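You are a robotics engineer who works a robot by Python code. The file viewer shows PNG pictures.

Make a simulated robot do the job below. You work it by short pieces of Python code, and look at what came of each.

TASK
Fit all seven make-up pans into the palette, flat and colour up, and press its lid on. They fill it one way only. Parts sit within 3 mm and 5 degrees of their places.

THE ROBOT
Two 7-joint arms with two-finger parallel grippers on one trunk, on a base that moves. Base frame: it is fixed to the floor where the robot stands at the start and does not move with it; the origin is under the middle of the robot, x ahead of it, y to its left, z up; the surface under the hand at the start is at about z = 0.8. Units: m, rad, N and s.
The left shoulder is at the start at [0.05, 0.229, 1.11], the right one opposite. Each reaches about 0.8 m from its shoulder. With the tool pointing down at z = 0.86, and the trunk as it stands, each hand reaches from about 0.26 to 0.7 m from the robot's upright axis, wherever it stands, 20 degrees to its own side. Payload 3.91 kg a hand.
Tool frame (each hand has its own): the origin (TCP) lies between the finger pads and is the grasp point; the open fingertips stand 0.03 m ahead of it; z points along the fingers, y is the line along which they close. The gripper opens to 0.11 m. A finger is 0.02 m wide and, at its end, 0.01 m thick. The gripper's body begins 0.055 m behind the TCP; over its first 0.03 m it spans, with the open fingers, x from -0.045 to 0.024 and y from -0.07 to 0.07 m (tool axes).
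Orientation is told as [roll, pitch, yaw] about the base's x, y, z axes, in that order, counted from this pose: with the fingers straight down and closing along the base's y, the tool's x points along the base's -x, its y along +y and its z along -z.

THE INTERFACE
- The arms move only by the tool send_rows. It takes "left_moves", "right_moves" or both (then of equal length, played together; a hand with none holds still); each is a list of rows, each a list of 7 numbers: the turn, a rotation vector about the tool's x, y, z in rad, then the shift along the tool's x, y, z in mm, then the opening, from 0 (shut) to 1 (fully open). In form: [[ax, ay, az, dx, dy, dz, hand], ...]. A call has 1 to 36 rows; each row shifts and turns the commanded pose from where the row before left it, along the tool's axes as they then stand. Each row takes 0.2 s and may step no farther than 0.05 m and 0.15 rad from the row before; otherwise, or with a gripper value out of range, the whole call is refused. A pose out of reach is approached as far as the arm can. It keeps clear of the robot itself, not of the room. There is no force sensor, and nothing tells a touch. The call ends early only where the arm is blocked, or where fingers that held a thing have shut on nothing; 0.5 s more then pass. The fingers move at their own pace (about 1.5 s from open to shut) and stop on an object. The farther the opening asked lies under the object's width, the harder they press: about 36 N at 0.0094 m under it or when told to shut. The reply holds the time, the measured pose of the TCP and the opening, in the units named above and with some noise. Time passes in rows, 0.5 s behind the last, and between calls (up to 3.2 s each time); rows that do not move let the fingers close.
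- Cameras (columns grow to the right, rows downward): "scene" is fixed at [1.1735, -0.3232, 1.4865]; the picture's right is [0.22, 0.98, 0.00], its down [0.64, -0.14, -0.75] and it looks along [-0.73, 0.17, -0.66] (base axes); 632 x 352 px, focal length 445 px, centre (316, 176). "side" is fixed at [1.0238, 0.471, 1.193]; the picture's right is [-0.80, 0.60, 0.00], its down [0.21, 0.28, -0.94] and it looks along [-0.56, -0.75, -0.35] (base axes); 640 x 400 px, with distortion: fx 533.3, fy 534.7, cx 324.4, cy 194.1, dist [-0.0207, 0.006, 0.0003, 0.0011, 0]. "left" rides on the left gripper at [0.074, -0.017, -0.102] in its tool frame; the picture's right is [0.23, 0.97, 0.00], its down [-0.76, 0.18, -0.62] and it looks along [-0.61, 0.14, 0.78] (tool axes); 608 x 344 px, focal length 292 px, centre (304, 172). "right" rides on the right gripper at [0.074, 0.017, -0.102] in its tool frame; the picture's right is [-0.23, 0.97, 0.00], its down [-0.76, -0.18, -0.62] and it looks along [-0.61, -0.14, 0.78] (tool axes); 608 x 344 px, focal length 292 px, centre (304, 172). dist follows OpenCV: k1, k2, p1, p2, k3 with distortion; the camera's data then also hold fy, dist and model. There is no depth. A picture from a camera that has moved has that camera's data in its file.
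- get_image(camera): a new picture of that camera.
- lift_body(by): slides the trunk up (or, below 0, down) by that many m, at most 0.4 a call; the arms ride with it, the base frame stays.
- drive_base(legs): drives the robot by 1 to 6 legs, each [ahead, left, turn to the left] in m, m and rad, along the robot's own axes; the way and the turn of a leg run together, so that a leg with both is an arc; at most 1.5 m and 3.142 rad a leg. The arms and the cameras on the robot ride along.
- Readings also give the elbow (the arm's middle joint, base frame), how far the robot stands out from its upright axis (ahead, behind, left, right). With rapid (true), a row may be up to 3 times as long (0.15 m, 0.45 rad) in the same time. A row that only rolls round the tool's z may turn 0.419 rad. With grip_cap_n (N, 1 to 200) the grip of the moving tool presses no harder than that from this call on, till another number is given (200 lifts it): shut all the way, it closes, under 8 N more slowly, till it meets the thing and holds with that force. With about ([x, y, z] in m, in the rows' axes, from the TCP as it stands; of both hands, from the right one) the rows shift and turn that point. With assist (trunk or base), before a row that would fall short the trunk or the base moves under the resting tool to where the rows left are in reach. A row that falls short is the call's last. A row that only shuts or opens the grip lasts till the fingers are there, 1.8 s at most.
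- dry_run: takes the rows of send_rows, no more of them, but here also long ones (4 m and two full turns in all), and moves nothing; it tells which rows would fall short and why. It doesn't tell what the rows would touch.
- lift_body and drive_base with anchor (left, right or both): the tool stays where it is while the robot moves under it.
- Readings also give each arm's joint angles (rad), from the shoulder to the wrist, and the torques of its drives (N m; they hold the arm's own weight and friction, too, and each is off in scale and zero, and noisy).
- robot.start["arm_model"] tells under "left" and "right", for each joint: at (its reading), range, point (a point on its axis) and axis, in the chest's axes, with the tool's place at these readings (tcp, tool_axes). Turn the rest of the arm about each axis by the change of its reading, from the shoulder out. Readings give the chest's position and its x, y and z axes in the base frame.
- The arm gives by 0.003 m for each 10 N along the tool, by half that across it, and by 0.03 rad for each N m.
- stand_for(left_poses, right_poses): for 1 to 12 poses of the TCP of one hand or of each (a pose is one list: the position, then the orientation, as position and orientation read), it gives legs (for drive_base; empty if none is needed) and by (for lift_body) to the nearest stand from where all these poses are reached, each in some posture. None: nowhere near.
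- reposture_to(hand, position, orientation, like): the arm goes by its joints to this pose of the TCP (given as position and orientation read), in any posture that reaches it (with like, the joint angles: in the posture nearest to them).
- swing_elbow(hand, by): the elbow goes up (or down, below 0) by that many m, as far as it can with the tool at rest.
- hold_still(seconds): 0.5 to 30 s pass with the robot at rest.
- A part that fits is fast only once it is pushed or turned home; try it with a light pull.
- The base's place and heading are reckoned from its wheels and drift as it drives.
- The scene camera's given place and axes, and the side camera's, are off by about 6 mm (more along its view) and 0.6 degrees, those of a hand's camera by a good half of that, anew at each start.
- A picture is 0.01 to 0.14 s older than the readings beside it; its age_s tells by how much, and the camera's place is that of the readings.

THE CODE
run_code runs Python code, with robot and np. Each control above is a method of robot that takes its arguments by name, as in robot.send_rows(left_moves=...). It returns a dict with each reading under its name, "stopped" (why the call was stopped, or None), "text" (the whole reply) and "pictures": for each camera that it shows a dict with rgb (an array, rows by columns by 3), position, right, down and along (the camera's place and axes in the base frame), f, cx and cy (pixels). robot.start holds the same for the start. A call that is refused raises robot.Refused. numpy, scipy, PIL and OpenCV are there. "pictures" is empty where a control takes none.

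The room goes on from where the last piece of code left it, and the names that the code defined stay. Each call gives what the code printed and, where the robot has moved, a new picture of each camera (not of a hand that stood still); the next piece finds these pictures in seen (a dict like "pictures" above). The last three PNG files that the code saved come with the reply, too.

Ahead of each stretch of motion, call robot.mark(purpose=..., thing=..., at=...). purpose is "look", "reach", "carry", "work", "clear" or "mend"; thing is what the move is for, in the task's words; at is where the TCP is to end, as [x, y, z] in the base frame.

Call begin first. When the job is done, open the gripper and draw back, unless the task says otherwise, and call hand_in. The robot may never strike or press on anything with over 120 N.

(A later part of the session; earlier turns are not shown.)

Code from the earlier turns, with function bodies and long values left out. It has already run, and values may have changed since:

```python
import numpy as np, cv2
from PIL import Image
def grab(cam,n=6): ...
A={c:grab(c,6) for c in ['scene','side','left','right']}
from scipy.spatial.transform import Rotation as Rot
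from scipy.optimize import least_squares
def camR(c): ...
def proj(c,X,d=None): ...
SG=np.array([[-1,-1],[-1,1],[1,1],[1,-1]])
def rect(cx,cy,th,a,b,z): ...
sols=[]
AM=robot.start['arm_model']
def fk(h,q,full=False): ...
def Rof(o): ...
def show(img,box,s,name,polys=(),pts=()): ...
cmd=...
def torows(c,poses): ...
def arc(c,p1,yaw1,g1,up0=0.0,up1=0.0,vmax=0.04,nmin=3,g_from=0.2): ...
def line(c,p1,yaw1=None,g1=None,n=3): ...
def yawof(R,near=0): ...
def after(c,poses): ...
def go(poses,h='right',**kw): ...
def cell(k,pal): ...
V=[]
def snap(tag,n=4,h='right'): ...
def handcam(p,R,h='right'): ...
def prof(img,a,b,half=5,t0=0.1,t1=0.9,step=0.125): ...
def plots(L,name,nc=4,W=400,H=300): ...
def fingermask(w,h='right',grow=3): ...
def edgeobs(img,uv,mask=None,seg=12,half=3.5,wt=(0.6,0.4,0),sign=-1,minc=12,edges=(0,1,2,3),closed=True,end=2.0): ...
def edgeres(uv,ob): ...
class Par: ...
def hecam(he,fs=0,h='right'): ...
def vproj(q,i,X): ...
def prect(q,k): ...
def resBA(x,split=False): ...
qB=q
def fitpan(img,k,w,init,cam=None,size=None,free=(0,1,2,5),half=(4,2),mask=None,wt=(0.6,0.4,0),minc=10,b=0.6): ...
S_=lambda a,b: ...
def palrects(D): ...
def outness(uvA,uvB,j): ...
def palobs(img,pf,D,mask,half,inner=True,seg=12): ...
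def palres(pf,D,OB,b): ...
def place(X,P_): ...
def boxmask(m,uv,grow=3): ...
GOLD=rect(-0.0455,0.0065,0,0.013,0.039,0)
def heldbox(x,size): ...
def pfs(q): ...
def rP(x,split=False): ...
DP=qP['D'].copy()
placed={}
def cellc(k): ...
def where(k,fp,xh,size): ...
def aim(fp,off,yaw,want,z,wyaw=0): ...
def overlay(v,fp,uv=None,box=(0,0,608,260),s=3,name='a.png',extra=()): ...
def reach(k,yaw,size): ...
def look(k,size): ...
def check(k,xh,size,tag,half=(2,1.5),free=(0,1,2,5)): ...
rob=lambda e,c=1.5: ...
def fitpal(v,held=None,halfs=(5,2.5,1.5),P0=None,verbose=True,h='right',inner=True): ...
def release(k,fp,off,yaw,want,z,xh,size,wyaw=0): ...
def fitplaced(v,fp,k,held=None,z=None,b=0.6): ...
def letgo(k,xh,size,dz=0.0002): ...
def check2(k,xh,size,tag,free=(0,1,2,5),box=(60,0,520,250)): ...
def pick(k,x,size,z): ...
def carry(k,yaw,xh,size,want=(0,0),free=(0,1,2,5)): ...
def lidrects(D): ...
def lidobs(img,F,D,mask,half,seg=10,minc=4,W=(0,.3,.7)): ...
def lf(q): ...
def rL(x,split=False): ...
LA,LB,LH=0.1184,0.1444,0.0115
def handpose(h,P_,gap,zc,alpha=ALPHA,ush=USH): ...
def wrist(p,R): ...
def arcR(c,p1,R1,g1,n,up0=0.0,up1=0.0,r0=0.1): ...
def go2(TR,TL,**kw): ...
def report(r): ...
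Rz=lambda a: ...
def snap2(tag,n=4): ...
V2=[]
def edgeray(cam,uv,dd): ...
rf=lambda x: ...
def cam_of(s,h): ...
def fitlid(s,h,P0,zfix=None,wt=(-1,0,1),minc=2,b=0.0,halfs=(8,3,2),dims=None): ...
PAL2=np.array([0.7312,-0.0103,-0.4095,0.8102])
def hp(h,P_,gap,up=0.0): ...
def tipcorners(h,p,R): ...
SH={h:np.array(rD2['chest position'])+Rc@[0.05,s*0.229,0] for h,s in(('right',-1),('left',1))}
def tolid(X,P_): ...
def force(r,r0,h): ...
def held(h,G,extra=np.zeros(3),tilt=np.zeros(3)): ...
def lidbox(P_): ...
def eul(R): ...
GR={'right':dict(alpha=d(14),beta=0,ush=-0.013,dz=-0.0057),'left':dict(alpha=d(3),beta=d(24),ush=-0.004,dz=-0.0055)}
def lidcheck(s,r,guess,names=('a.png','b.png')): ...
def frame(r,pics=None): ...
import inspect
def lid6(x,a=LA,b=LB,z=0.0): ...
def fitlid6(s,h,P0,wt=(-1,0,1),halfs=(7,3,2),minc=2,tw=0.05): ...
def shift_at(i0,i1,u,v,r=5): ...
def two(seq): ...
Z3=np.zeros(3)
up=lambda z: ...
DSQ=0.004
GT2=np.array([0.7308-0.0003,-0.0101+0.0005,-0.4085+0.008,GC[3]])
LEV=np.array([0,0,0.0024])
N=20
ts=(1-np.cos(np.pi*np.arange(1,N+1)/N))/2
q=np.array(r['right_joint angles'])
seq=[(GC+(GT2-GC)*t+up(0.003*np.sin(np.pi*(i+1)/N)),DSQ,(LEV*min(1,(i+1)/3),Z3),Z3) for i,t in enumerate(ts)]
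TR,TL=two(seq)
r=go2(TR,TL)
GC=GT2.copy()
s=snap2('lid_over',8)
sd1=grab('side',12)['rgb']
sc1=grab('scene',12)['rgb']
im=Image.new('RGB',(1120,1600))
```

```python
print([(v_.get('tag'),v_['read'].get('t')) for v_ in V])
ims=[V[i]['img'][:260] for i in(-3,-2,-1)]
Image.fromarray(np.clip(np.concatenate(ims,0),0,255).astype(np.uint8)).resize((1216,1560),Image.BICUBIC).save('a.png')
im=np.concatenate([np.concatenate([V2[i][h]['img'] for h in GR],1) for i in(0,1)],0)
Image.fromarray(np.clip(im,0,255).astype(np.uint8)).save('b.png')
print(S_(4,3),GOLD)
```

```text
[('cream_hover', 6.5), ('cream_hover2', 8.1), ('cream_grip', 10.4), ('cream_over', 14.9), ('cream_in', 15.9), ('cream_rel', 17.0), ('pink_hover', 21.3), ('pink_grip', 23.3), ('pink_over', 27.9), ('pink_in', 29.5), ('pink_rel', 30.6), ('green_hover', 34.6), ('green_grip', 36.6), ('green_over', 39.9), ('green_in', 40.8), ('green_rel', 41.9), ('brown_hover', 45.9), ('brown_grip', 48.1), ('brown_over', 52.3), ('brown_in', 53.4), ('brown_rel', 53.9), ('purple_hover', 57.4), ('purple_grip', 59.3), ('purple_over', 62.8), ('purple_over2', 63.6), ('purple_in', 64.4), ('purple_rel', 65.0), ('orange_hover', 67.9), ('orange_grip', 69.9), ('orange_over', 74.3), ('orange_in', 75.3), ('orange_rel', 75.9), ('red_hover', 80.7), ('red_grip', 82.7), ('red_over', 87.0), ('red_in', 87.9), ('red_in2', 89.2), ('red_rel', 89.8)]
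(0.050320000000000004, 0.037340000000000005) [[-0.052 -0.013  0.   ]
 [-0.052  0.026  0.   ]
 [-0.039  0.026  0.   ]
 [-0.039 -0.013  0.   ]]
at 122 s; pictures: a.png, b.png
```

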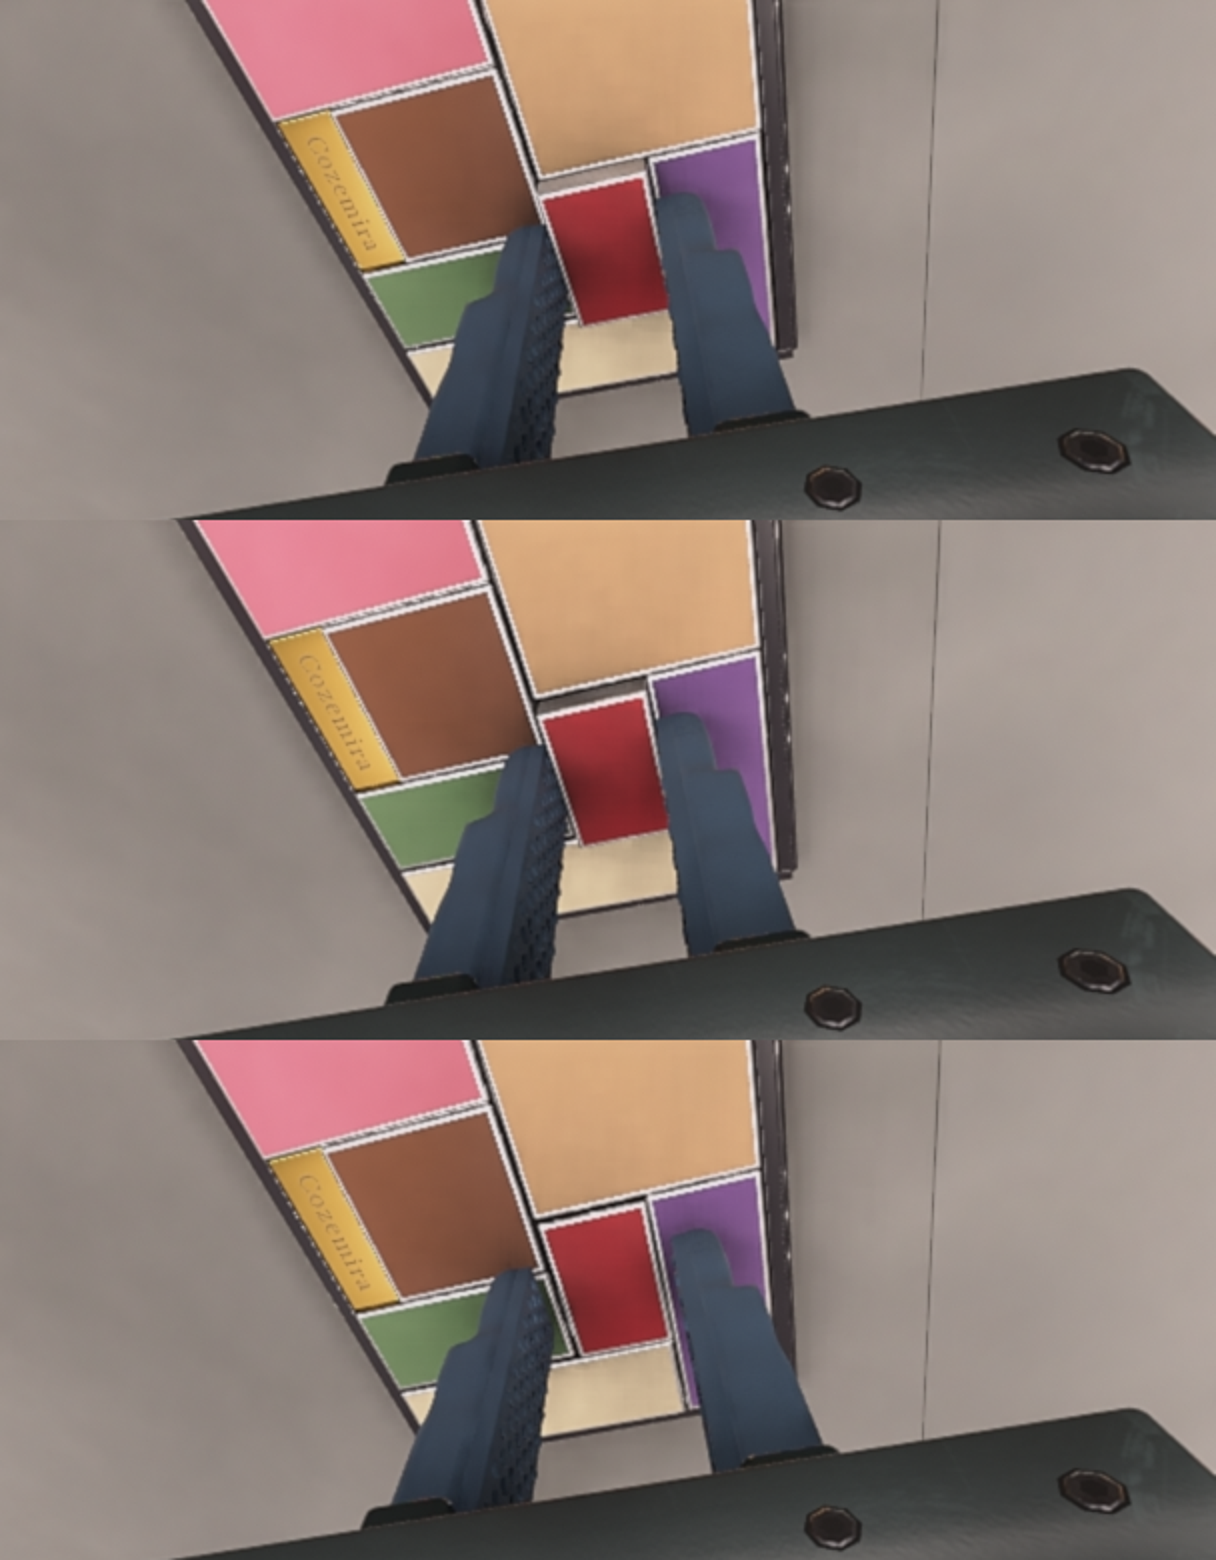

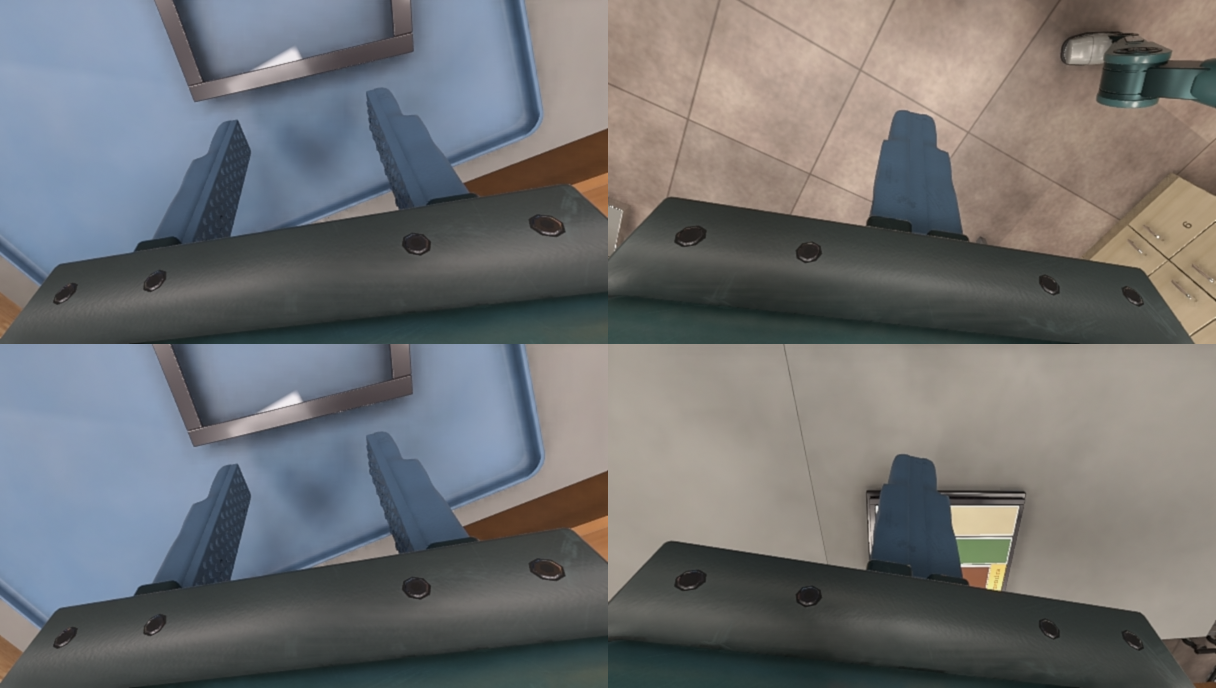

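```python
PN=list(sols[0]);CH=dict(cream=(0,0,1),orange=(0,0,1),brown=(0,.5,.5),green=(.3,0,.7),pink=(0,1,0),red=(0,.5,.5),purple=(0,1,0))
PAL2=np.array(PAL2)
def palcam(c,P_):
    M=Rz(P_[2]);return (np.array(c['position'])-[P_[0],P_[1],P_[3]])@M,camR(c)@M,c
def pj(cm,dx,X):
    p,R,c=cm;Rd=Rot.from_rotvec(dx[3:6]).as_matrix();R=R@Rd.T;c2=dict(c);c2.update(position=Rd@p+dx[:3],right=R[0],down=R[1],along=R[2]);return proj(c2,X)
def panrect(k,o,w,dz=0.002):
    i,j,a,b=sols[0][k];sa,sb=S_(a,b);c=cellc(k)+o[:2];return rect(c[0],c[1],o[2],sa-2*w,sb-2*w,dz)
PAN0=np.array([np.r_[placed[k][0],placed[k][1]] for k in PN])
def mkview(s,h,shift):
    c=cam_of(s,h);c['position']=c['position']+shift
    return dict(cm=palcam(c,PAL2),img=s[h]['img'],fm=fingermask(s['read'][h+'_gripper_width'],h),lid=True,h=h)
v_=V[-1];fpx=fitpal(v_,inner=False)['x']
REF=dict(cm=palcam(handcam(v_['cmd']['p'],Rof(v_['read']['right_orientation'])),[fpx[0],fpx[1],fpx[5],fpx[2]]),img=v_['img'],fm=fingermask(v_['read']['right_gripper_width'],'right'),lid=False,h='ref')
def bundle(VW,L0,halfs=((4,9),(2.5,4),(1.5,2),(1.2,1.5)),D0=None,quiet=False):
    n=len(VW);x=np.r_[L0,0.0011,PAN0.ravel(),np.zeros(6*n) if D0 is None else np.ravel(D0)];Rr=palrects(DP);W=(.3,.5,.2)
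    un=lambda x:(x[:6],x[6],x[7:28].reshape(7,3),x[28:].reshape(n,6))
    def shape(key,L,w,PO_):
        if key=='lid': return lid6(L)
        if key in Rr: return Rr[key]
        return panrect(key,PO_[PN.index(key)],w)
    for hp_,hl in halfs:
        L,w,PO_,D=un(x);OB=[]
        for i,vw in enumerate(VW):
            F=lambda X:pj(vw['cm'],D[i],X);m=vw['fm'].copy()
            if vw['lid']:
                OB.append((i,'lid',edgeobs(vw['img'],F(lid6(L)),m,half=hl,wt=W,sign=1,minc=6,seg=8,end=3),-0.1))
                win=np.ones_like(m)
                for X in(lid6(L,LA-0.018,LB-0.018),lid6(L,LA-0.018,LB-0.018,-0.003),lid6(L,LA-0.005,LB-0.005,-LH)):
                    win&=cv2.erode(boxmask(np.zeros_like(m),F(X),0),np.ones((5,5),np.uint8))
                m=m|(1-win)
            for k in PN: OB.append((i,k,edgeobs(vw['img'],F(shape(k,L,w,PO_)),m,half=hp_,wt=CH[k],sign=1,minc=8,seg=8,end=3),0))
            Q={k:F(X) for k,X in Rr.items()}
            for j in range(4):
                k=max(('ot','lt','lb'),key=lambda k:outness(Q['ot'],Q[k],j))
                if not(vw['h']=='right' and j==JU): OB.append((i,k,edgeobs(vw['img'],Q[k],m,half=hp_,wt=W,sign=1,minc=8,edges=(j,),seg=8,end=4),-0.1))
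        OB=[o for o in OB if o[2]]
        def res(x,sep=False):
            L,w,PO_,D=un(x);E=[edgeres(pj(VW[i]['cm'],D[i],shape(k,L,w,PO_)),ob)-b for i,k,ob,b in OB]
            if sep: return E
            return np.concatenate([rob(e/0.25)*0.7 for e in E]+[((PO_-PAN0)/[.00025,.00025,.005]).ravel(),(D/[.004,.004,.004,.004,.004,.01]).ravel(),(L-L0)/[.01,.01,.05,.01,.03,.03]])
        S=least_squares(res,x,x_scale=0.001);x=S.x
    L,w,PO_,D=un(x);sd=np.sqrt(np.diag(np.linalg.pinv(S.jac.T@S.jac)))
    print('lid in palette frame u,v,yaw,top z,tilt u,tilt v',(L*1000).round(2),'+-',(sd[:6]*1000).round(2),'rim',round(w*1000,2))
    if not quiet:
        print('cams',(D*1000).round(1).tolist());print('pans',dict(zip(PN,(PO_*1000).round(2).tolist())))
        for i in range(n):
            print(VW[i]['h'],[(k,[(j,int((J==j).sum()),round(float(np.median(e[J==j])),2)) for J in [np.array([o[0] for o in ob])] for j in range(4) if (J==j).any()]) for (i_,k,ob,b),e in zip(OB,res(x,True)) if i_==i])
    for i,nm,box in((0,'a.png',(140,0,480,150)),(1,'b.png',(180,0,520,180))):
        F=lambda X:pj(VW[i]['cm'],D[i],X)
        show(255*(VW[i]['img']/255)**0.75,box,4,nm,[(F(lid6(L)),'red'),(F(Rr['ot']),'lime')]+[(F(shape(k,L,w,PO_)),'blue') for k in PN],[([o[1] for o in ob],'yellow') for i_,k,ob,b in OB if i_==i])
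    return L,D,PO_
print(SG)
JU=[j for j in range(4) if SG[j][0]>0 and SG[(j+1)%4][0]>0][0]
vv_=Rz(PAL2[2])@[0,1,0]
VW=[mkview(s,'right',-0.007*vv_),mkview(s,'left',0.0075*vv_-[0,0,0.0015]),REF]
Lx,Dx,POx=bundle(VW,np.array([-0.002,0,0,0.0195,0,0]))
```

```text
palette [ 729.31  -14.63  810.63    0.14    0.04 -409.67] +- [0.07 0.13 0.09 1.15 1.18 1.6 ] [('lt', 2, 17, 0.0), ('ot', 0, 27, 0.0), ('ot', 3, 8, 0.0)]
[[-1 -1]
 [-1  1]
 [ 1  1]
 [ 1 -1]]
lid in palette frame u,v,yaw,top z,tilt u,tilt v [ -0.27   0.88 -12.57  18.63  25.26  -0.74] +- [0.12 0.11 1.33 0.28 3.47 3.13] rim 0.72
cams [[2.5, 2.1, -2.8, -2.4, -6.2, -7.7], [0.9, -0.6, 0.3, 4.5, 6.1, -3.9], [-0.1, 0.4, 0.1, -3.6, -2.0, 0.8]]
pans {'cream': [0.61, 1.82, -14.86], 'green': [-0.01, 0.36, -0.84], 'pink': [-0.29, 0.1, -1.56], 'brown': [-0.34, 0.49, -2.24], 'red': [0.34, -0.69, -0.95], 'orange': [0.14, 0.17, -1.11], 'purple': [0.03, 0.46, 0.28]}
right [('lid', [(0, 16, -0.02), (2, 8, -0.11), (3, 17, 0.1)]), ('cream', [(1, 20, 0.05), (2, 6, 0.2)]), ('green', [(3, 12, -0.02)]), ('red', [(3, 6, 0.19)]), ('purple', [(2, 5, 0.06), (3, 6, -0.12)])]
left [('lid', [(0, 21, -0.03), (1, 21, 0.14), (2, 7, -0.07)]), ('pink', [(1, 12, 0.25), (2, 6, -0.12), (3, 14, 0.12)]), ('brown', [(1, 8, 0.05)]), ('orange', [(0, 9, 0.13), (1, 10, -0.13), (2, 5, -0.0)]), ('lt', [(1, 10, -0.14)]), ('ot', [(2, 6, 0.14)])]
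ref [('green', [(0, 4, -0.01), (1, 6, -0.03)]), ('pink', [(0, 7, -0.12), (2, 3, -0.16), (3, 13, 0.01)]), ('brown', [(0, 9, -0.21), (1, 10, -0.04), (2, 9, -0.21), (3, 4, 0.0)]), ('red', [(0, 7, -0.26), (1, 6, 0.03), (2, 7, -0.24), (3, 5, -0.27)]), ('orange', [(0, 10, 0.01), (2, 7, 0.16), (3, 13, -0.01)]), ('purple', [(0, 2, -0.04), (1, 6, -0.12), (2, 5, 0.03)]), ('ot', [(0, 27, 0.1)]), ('lt', [(2, 17, -0.03)]), ('ot', [(3, 8, -0.04)])]
at 122 s; pictures: a.png, b.png
```

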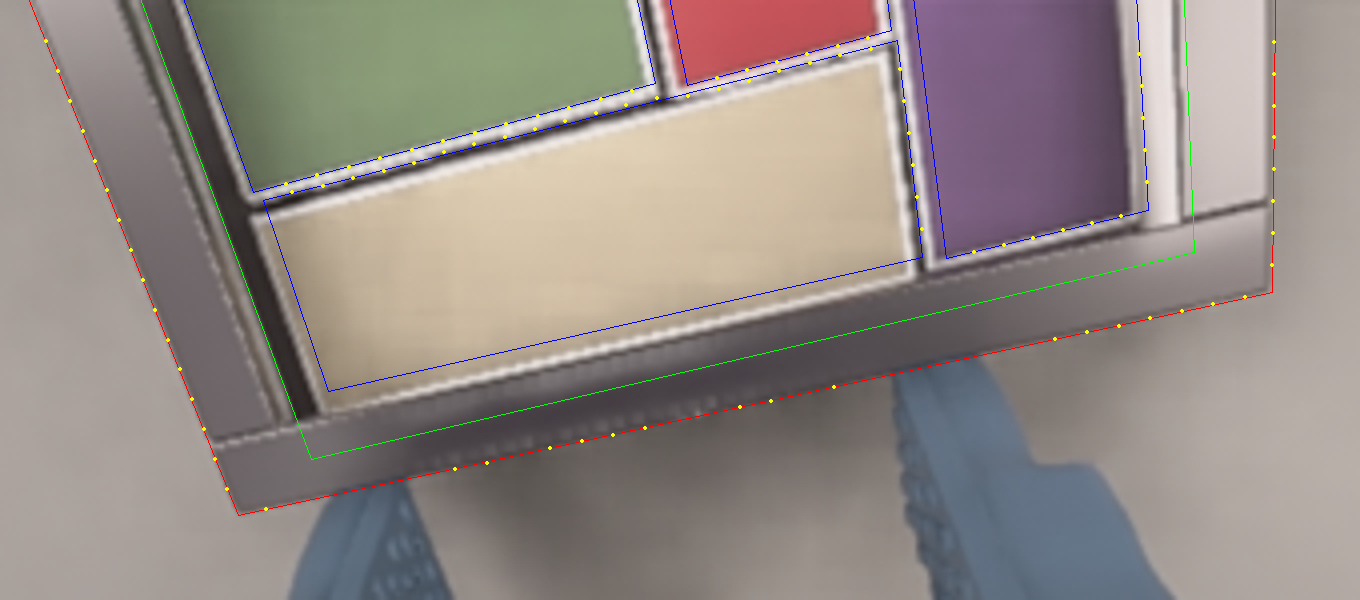

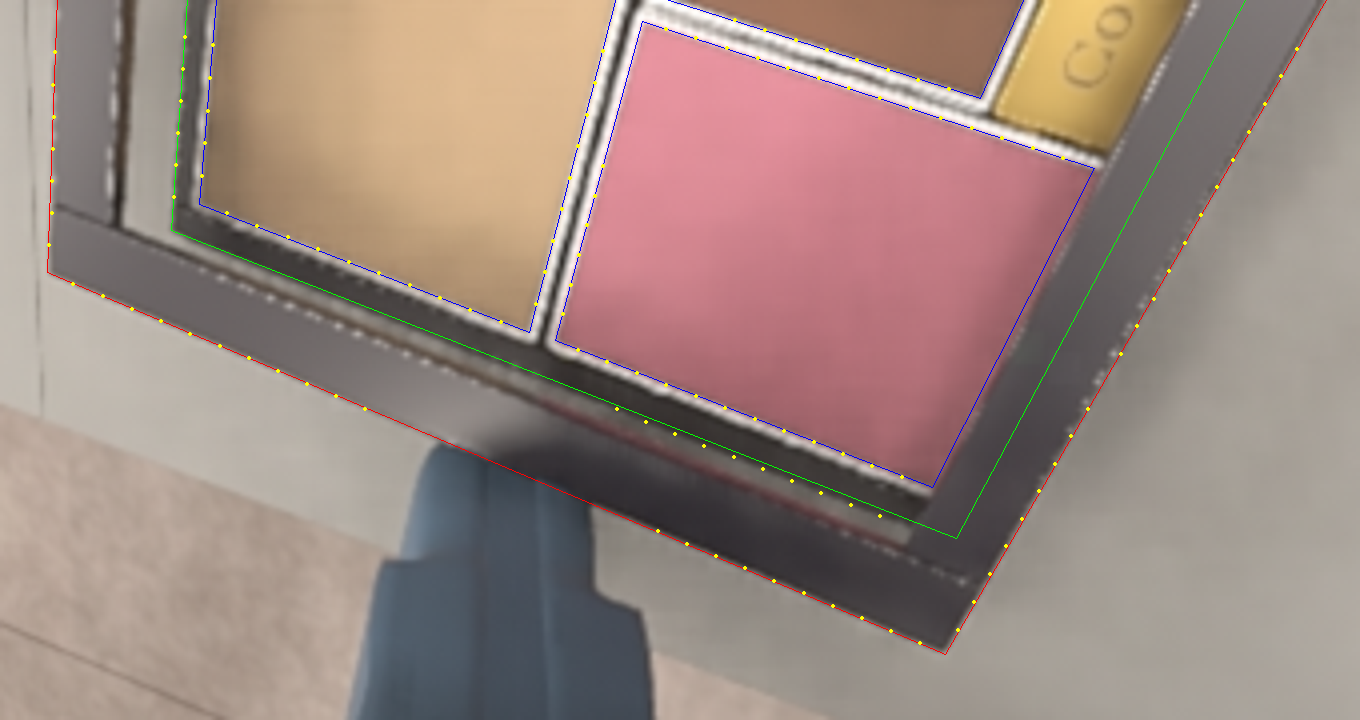

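```python
def initcam(vw,pts,org=(140,0),sc=4):
    X=np.array([panrect(k,PAN0[PN.index(k)],0.0007)[c] for k,c,_ in pts]);U=np.array([p for _,_,p in pts])/sc+org
    S=least_squares(lambda x:np.r_[(pj(vw['cm'],x,X)-U).ravel()/0.5,x/[.004,.004,.004,.004,.004,.01]],np.zeros(6),x_scale=0.001)
    print(S.fun.round(1));return S.x
Dr=initcam(VW[0],[('cream',1,(260,221)),('cream',2,(881,61)),('cream',3,(908,269)),('green',0,(254,191)),('green',3,(647,87)),('red',0,(679,89)),('red',3,(878,34)),('purple',0,(935,262)),('purple',3,(1132,213))])
print(Dr*1000)
D0=Dx.copy();D0[0]=Dr
Lx,Dx,POx=bundle(VW,np.array([0.0003,0.001,0,0.0195,0.01,0]),halfs=((1.5,6),(1.2,3),(1.2,1.5)),D0=D0)
```

```text
[ 0.7  1.1 -1.  -1.2  0.2  0.6 -0.5  0.6  0.7 -1.5  0.2 -0.7  1.9 -0.2
 -1.6  0.2 -0.7  1.2  0.8  0.6 -0.2  0.1  0.1 -0.7]
[ 3.32563222  2.24469559 -0.75569106  0.51499423  0.5969048  -6.61642681]
lid in palette frame u,v,yaw,top z,tilt u,tilt v [ 0.35  1.26 -6.32 19.43  4.61 -0.07] +- [0.09 0.1  1.22 0.14 2.32 2.81] rim 0.75
cams [[3.4, 2.3, -1.1, -5.5, 0.7, -5.0], [1.4, -0.3, -0.2, 5.8, 3.5, -0.7], [-0.0, 0.5, 0.0, -4.6, -0.4, 0.7]]
pans {'cream': [-0.22, 0.05, -1.06], 'green': [-0.05, 0.59, 0.91], 'pink': [-0.21, 0.23, -0.04], 'brown': [-0.28, 0.7, -1.99], 'red': [0.38, -0.43, -0.94], 'orange': [0.17, 0.37, -1.0], 'purple': [-0.04, 0.63, -2.79]}
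right [('lid', [(0, 16, -0.03), (2, 8, 0.12), (3, 17, 0.04)]), ('cream', [(0, 5, -0.03), (1, 19, 0.02), (2, 6, -0.01)]), ('green', [(0, 5, 0.03), (2, 2, -0.01), (3, 12, -0.02)]), ('red', [(0, 2, 0.04), (3, 6, 0.02)]), ('purple', [(0, 7, -0.05), (2, 6, -0.05), (3, 6, 0.02)])]
left [('lid', [(0, 21, 0.03), (1, 21, 0.02), (2, 7, -0.21)]), ('pink', [(1, 12, 0.09), (2, 10, 0.03), (3, 14, 0.09)]), ('brown', [(0, 2, -0.13), (1, 8, 0.1)]), ('orange', [(0, 9, 0.06), (1, 10, 0.01), (2, 5, -0.05)]), ('lt', [(1, 13, -0.14)]), ('ot', [(2, 6, 0.12)])]
ref [('cream', [(1, 6, -0.29)]), ('green', [(0, 4, -0.05), (1, 6, -0.05)]), ('pink', [(0, 7, -0.0), (2, 3, -0.16), (3, 13, -0.03)]), ('brown', [(0, 9, -0.1), (1, 10, -0.03), (2, 9, -0.15), (3, 4, 0.12)]), ('red', [(0, 7, -0.22), (1, 5, -0.03), (2, 7, -0.18), (3, 5, -0.13)]), ('orange', [(0, 10, 0.04), (2, 7, 0.15), (3, 13, 0.03)]), ('purple', [(0, 2, -0.03), (1, 6, 0.06), (2, 5, 0.18)]), ('ot', [(0, 27, 0.05)]), ('lt', [(2, 17, -0.06)]), ('ot', [(3, 8, -0.26)])]
at 122 s; pictures: a.png, b.png
```

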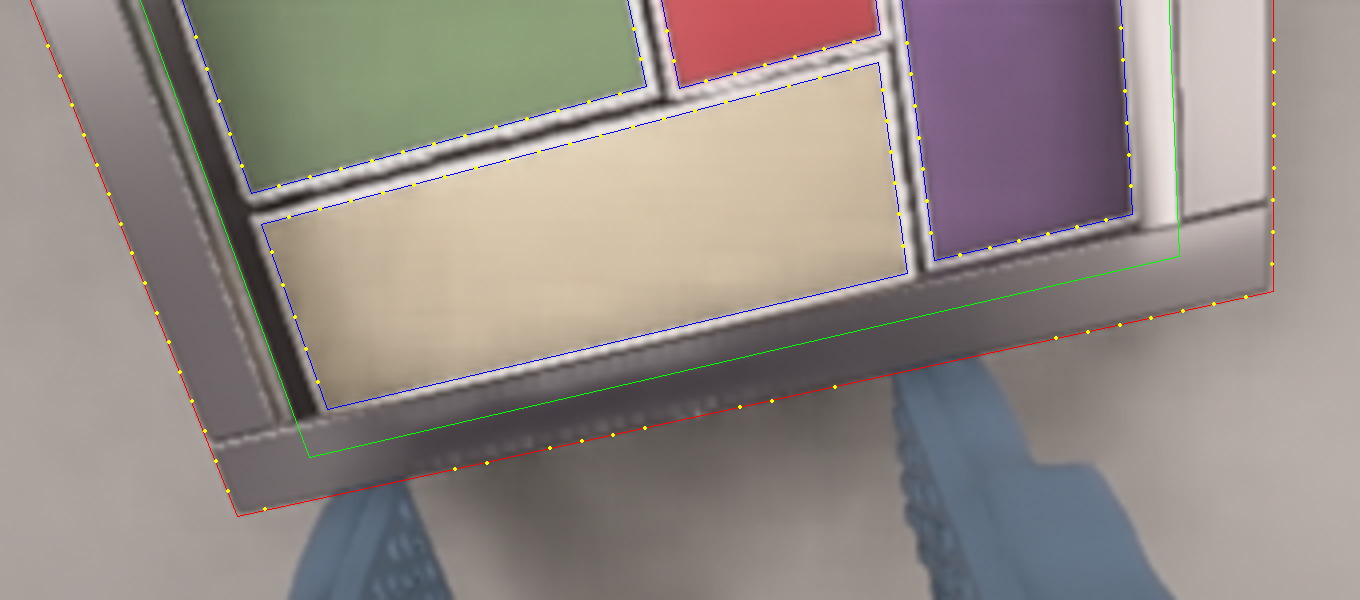

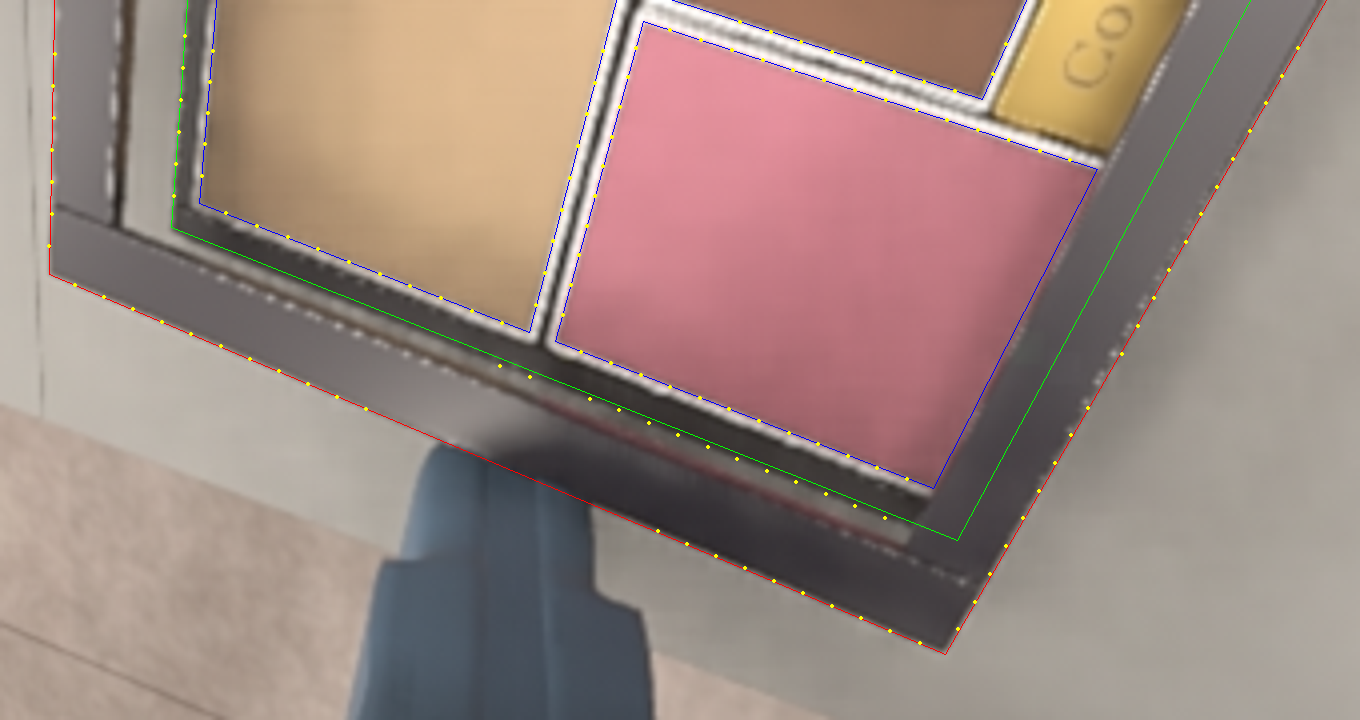

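```python
FX={}
Rr=palrects(DP);W=(.3,.5,.2)
def fxproj(nm,x): return lambda X:proj(A[nm],X@Rz(x[2]).T+[x[0],x[1],0.8102],qB[nm])
for nm in('side','scene'):
    I=np.mean([s_[nm] for s_ in V2 if s_['tag'] in('lid_grip2','hold2','lid_up3')],0)
    x=np.array([0.7295,-0.0140,-0.4095])
    for hf in(3,1.5,1.2):
        F=fxproj(nm,x);Q={k:F(X) for k,X in Rr.items()};OB=[]
        for j in range(4):
            k=max(('ot','lt','lb'),key=lambda k:outness(Q['ot'],Q[k],j));OB.append((k,edgeobs(I,Q[k],None,half=hf,wt=W,sign=1,minc=8,edges=(j,),seg=8,end=4),-1))
        OB=[o for o in OB if o[1]]
        S=least_squares(lambda x:np.concatenate([rob(e/0.2) for e in palres(fxproj(nm,x),DP,OB,0.1)]),x,x_scale=0.001);x=S.x
    FX[nm]=x;print(nm,(x*1000).round(2),[(o[0],o[1][0][0],len(e),round(float(np.median(e)),2)) for o,e in zip(OB,palres(fxproj(nm,x),DP,OB,0.1))])
def fxcheck(L,sd1,sc1,name='c.png'):
    im=Image.new('RGB',(1120,1600))
    for nm,I,box,y in(('side',sd1,(215,275,355,385),0),('scene',sc1,(355,230,495,320),880)):
        F=fxproj(nm,FX[nm]);T,B=F(lid6(L)),F(lid6(L,z=-LH));o_=[];pts=[]
        for j in range(4):
            q=B if outness(T,B,j)>0 else T
            ob=edgeobs(I,q,None,half=1.5,wt=W,sign=1,minc=12,edges=(j,),seg=8,end=3);pts+=[o[1] for o in ob]
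            o_.append((j,'B' if q is B else 'T',(edgeres(q,ob)+0.1).round(1).tolist()))
        print(nm,o_)
        im.paste(show(255*(I/255)**0.7,box,8,None,[(T,'red'),(B,'orange'),(F(Rr['lb']),'lime')],[(pts,'yellow')]),(0,y))
    im.save(name)
fxcheck(Lx,sd1,sc1)
```

```text
side [ 730.76  -14.02 -410.06] [('lt', 0, 8, -0.0), ('lb', 1, 12, -0.0), ('lb', 2, 8, -0.01)]
scene [ 729.68  -13.38 -410.35] [('ot', 0, 8, 0.54), ('lt', 1, 6, 0.13), ('lb', 2, 10, 0.22), ('lb', 3, 5, 0.12)]
side [(0, 'T', [0.3, 0.3, 0.3]), (1, 'B', [-1.0, -0.9, -1.1]), (2, 'B', [-0.5, -0.2, -0.3, 0.2]), (3, 'T', [])]
scene [(0, 'T', [-0.1, -0.0, 0.1, 0.0, 0.1, 0.1, 0.1, 0.2, 0.2]), (1, 'T', [-0.2, -0.6, -0.2, -0.2, -0.4, -0.3]), (2, 'B', [-0.2, -0.2, -0.2, -0.1, -0.0, 0.1, 0.1]), (3, 'B', [1.5, 1.2, 1.2])]
at 122 s; pictures: c.png
```

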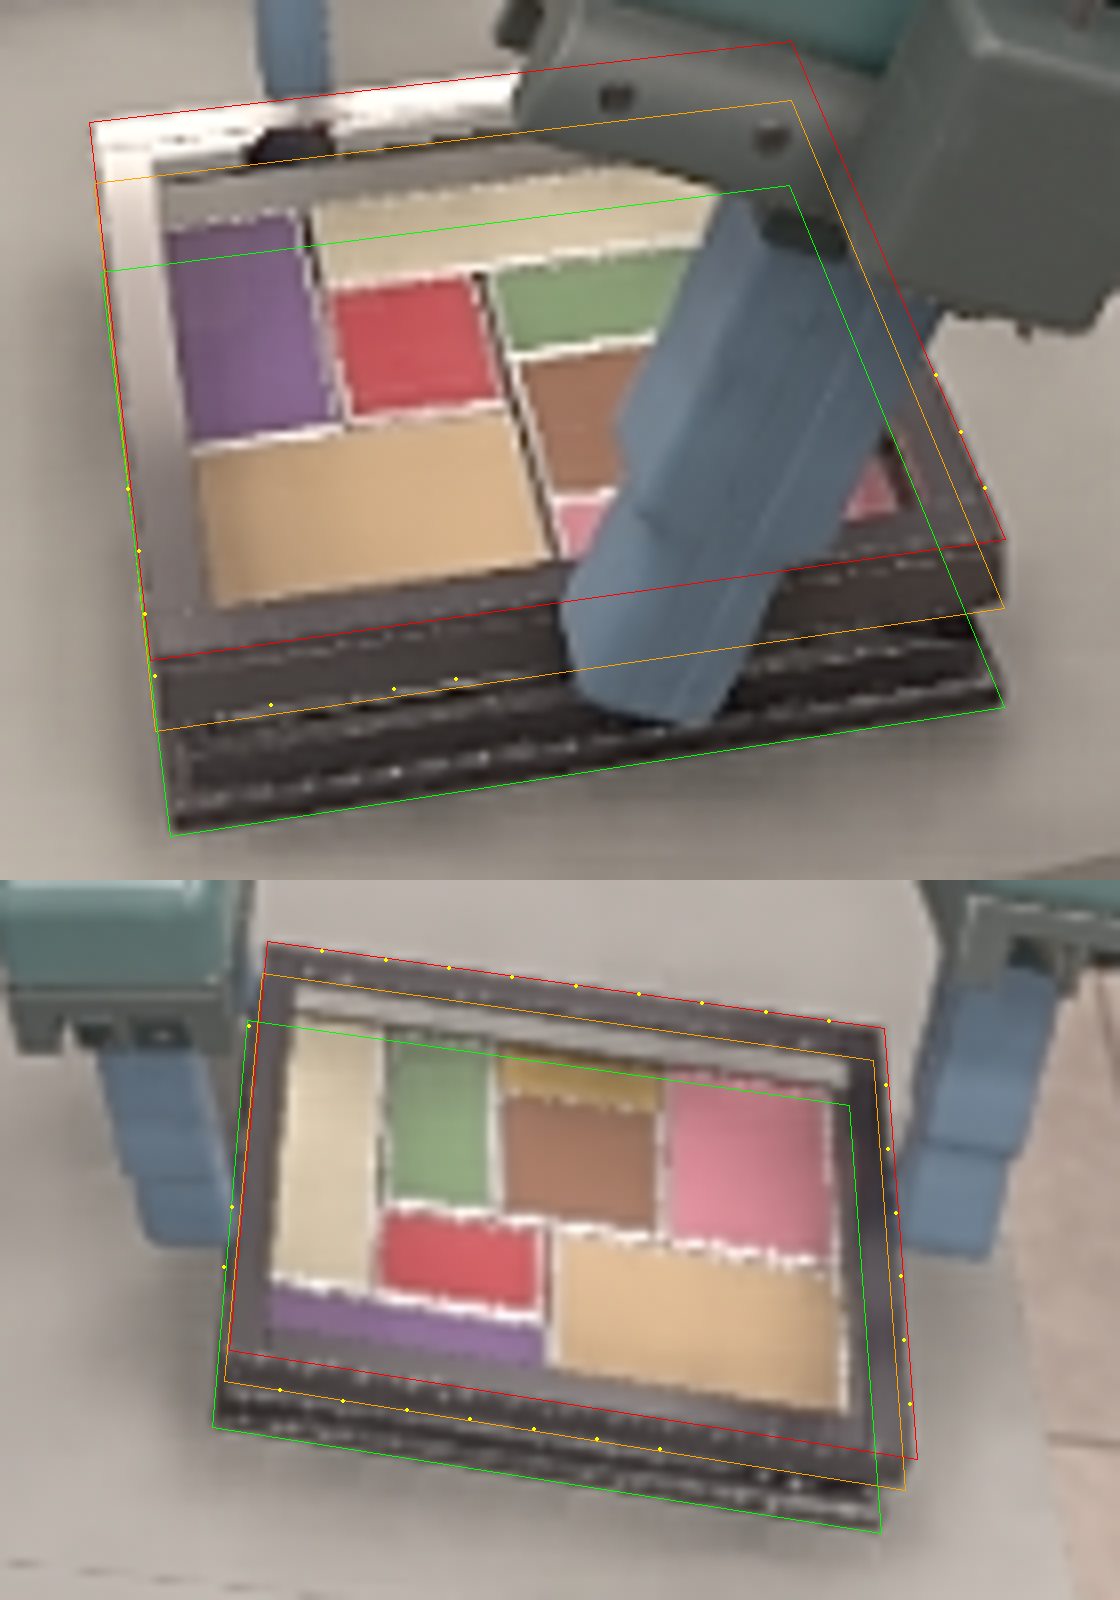

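```python
rU=r
dG=np.r_[(Rz(PAL2[2])@[-0.0002,-0.00105,0])[:2],0.006,-0.0068]
LEV2=LEV+[0,0,0.0004]
seq=[(GC+dG*t,DSQ,(LEV+(LEV2-LEV)*t,np.array([0,0,-0.0002])*t),Z3) for t in(0.3,0.8,1)]
TR,TL=two(seq)
robot.mark(purpose='carry',thing='lid',at=[float(v) for v in TR[-1][0]-[0,0,0.0065]])
r=go2(TR,TL);GC=GC+dG;EX=seq[-1][2]
s=snap2('lid_near',8)
VW=[mkview(s,'right',-0.007*vv_),mkview(s,'left',0.0075*vv_-[0,0,0.0015]),REF]
Lx2,Dx2,POx=bundle(VW,np.array([0.0001,0.0002,0,0.0127,0.0,0]),halfs=((2,6),(1.5,3),(1.2,2),(1.2,1.5)),D0=Dx)
sd1=grab('side',12)['rgb'];sc1=grab('scene',12)['rgb'];fxcheck(Lx2,sd1,sc1)
for h in GR: print(h,(force(r,rU,h)@Rz(PAL2[2])).round(1))
```

```text
t 122.9 stopped None chest [0.1222, 0.0067, 1.1109] [0.119, 0.0066, -0.342]
right cmd [ 0.6864 -0.082   0.8472] err mm [ 0.6 -5.5 -0.8] rot mrad [-17.5   8.4  -9.9] w 0.0569 
   q [1.281, -0.216, -1.182, 0.642, -1.95, 1.431, -0.724] tau [16.26, -9.03, 5.35, 6.45, 1.87, -2.19, -0.06]
left cmd [0.7452 0.0667 0.8463] err mm [ 2.8  6.5 -1. ] rot mrad [15.5 -4.1  7.6] w 0.0 
   q [1.709, 0.845, -2.065, 1.602, -1.791, 0.846, -0.744] tau [9.63, -6.63, 11.97, 2.67, 1.65, -2.99, -0.16]
lid in palette frame u,v,yaw,top z,tilt u,tilt v [ 1.11  0.1   1.29 12.67  2.66 -3.4 ] +- [0.09 0.11 1.28 0.14 2.32 3.01] rim 0.76
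cams [[3.7, 2.2, -1.4, -5.3, 2.8, -4.0], [2.3, -0.6, 0.3, 1.2, -1.6, -0.4], [-0.0, 0.3, -0.1, -3.6, 0.1, 1.0]]
pans {'cream': [-0.18, -0.02, -0.96], 'green': [0.0, 0.45, 1.17], 'pink': [-0.21, -0.02, 0.69], 'brown': [-0.26, 0.52, -1.37], 'red': [0.4, -0.56, -0.97], 'orange': [0.16, 0.18, -0.34], 'purple': [-0.05, 0.51, -3.37]}
right [('lid', [(0, 16, -0.08), (2, 4, 0.05), (3, 12, 0.09)]), ('cream', [(0, 6, -0.04), (1, 20, 0.03), (2, 6, -0.02)]), ('green', [(0, 5, 0.03), (2, 1, 0.03), (3, 13, -0.03)]), ('red', [(0, 1, 0.15), (3, 6, 0.03)]), ('purple', [(0, 7, 0.01), (2, 5, -0.05), (3, 6, -0.01)])]
left [('lid', [(0, 21, -0.0), (1, 21, 0.04), (2, 7, -0.17)]), ('pink', [(1, 11, 0.04), (2, 10, 0.08), (3, 14, 0.15)]), ('brown', [(0, 3, -0.06), (1, 10, 0.07)]), ('orange', [(0, 10, 0.1), (1, 11, 0.0), (2, 5, 0.01)]), ('ot', [(2, 5, 0.09)])]
ref [('cream', [(1, 6, -0.33)]), ('green', [(0, 4, -0.03), (1, 6, -0.09)]), ('pink', [(0, 7, 0.06), (2, 3, -0.14), (3, 13, -0.09)]), ('brown', [(0, 9, -0.09), (1, 10, -0.04), (2, 9, -0.12), (3, 4, 0.13)]), ('red', [(0, 7, -0.2), (1, 5, -0.07), (2, 7, -0.15), (3, 5, -0.13)]), ('orange', [(0, 10, 0.03), (2, 7, 0.16), (3, 13, 0.02)]), ('purple', [(0, 2, -0.0), (1, 6, 0.01), (2, 5, 0.2)]), ('ot', [(0, 27, 0.0)]), ('lt', [(2, 17, -0.13)]), ('ot', [(3, 8, -0.19)])]
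side [(0, 'T', [0.4, 0.4, 0.4]), (1, 'B', []), (2, 'B', [-0.6, -0.6, -0.4]), (3, 'T', [])]
scene [(0, 'T', [-0.0, 0.0, 0.1, 0.2, 0.2, 0.2, 0.2, 0.2, 0.3]), (1, 'T', [-0.2, -0.1, -0.2, -0.2, -0.2, -0.3]), (2, 'B', [0.3, 0.4, 0.4, 1.2]), (3, 'B', [])]
right [-0.6  0.3 -0.4]
left [-0.1  0.   1.2]
at 123 s; pictures: scene, right, left, side, a.png, b.png, c.png
```

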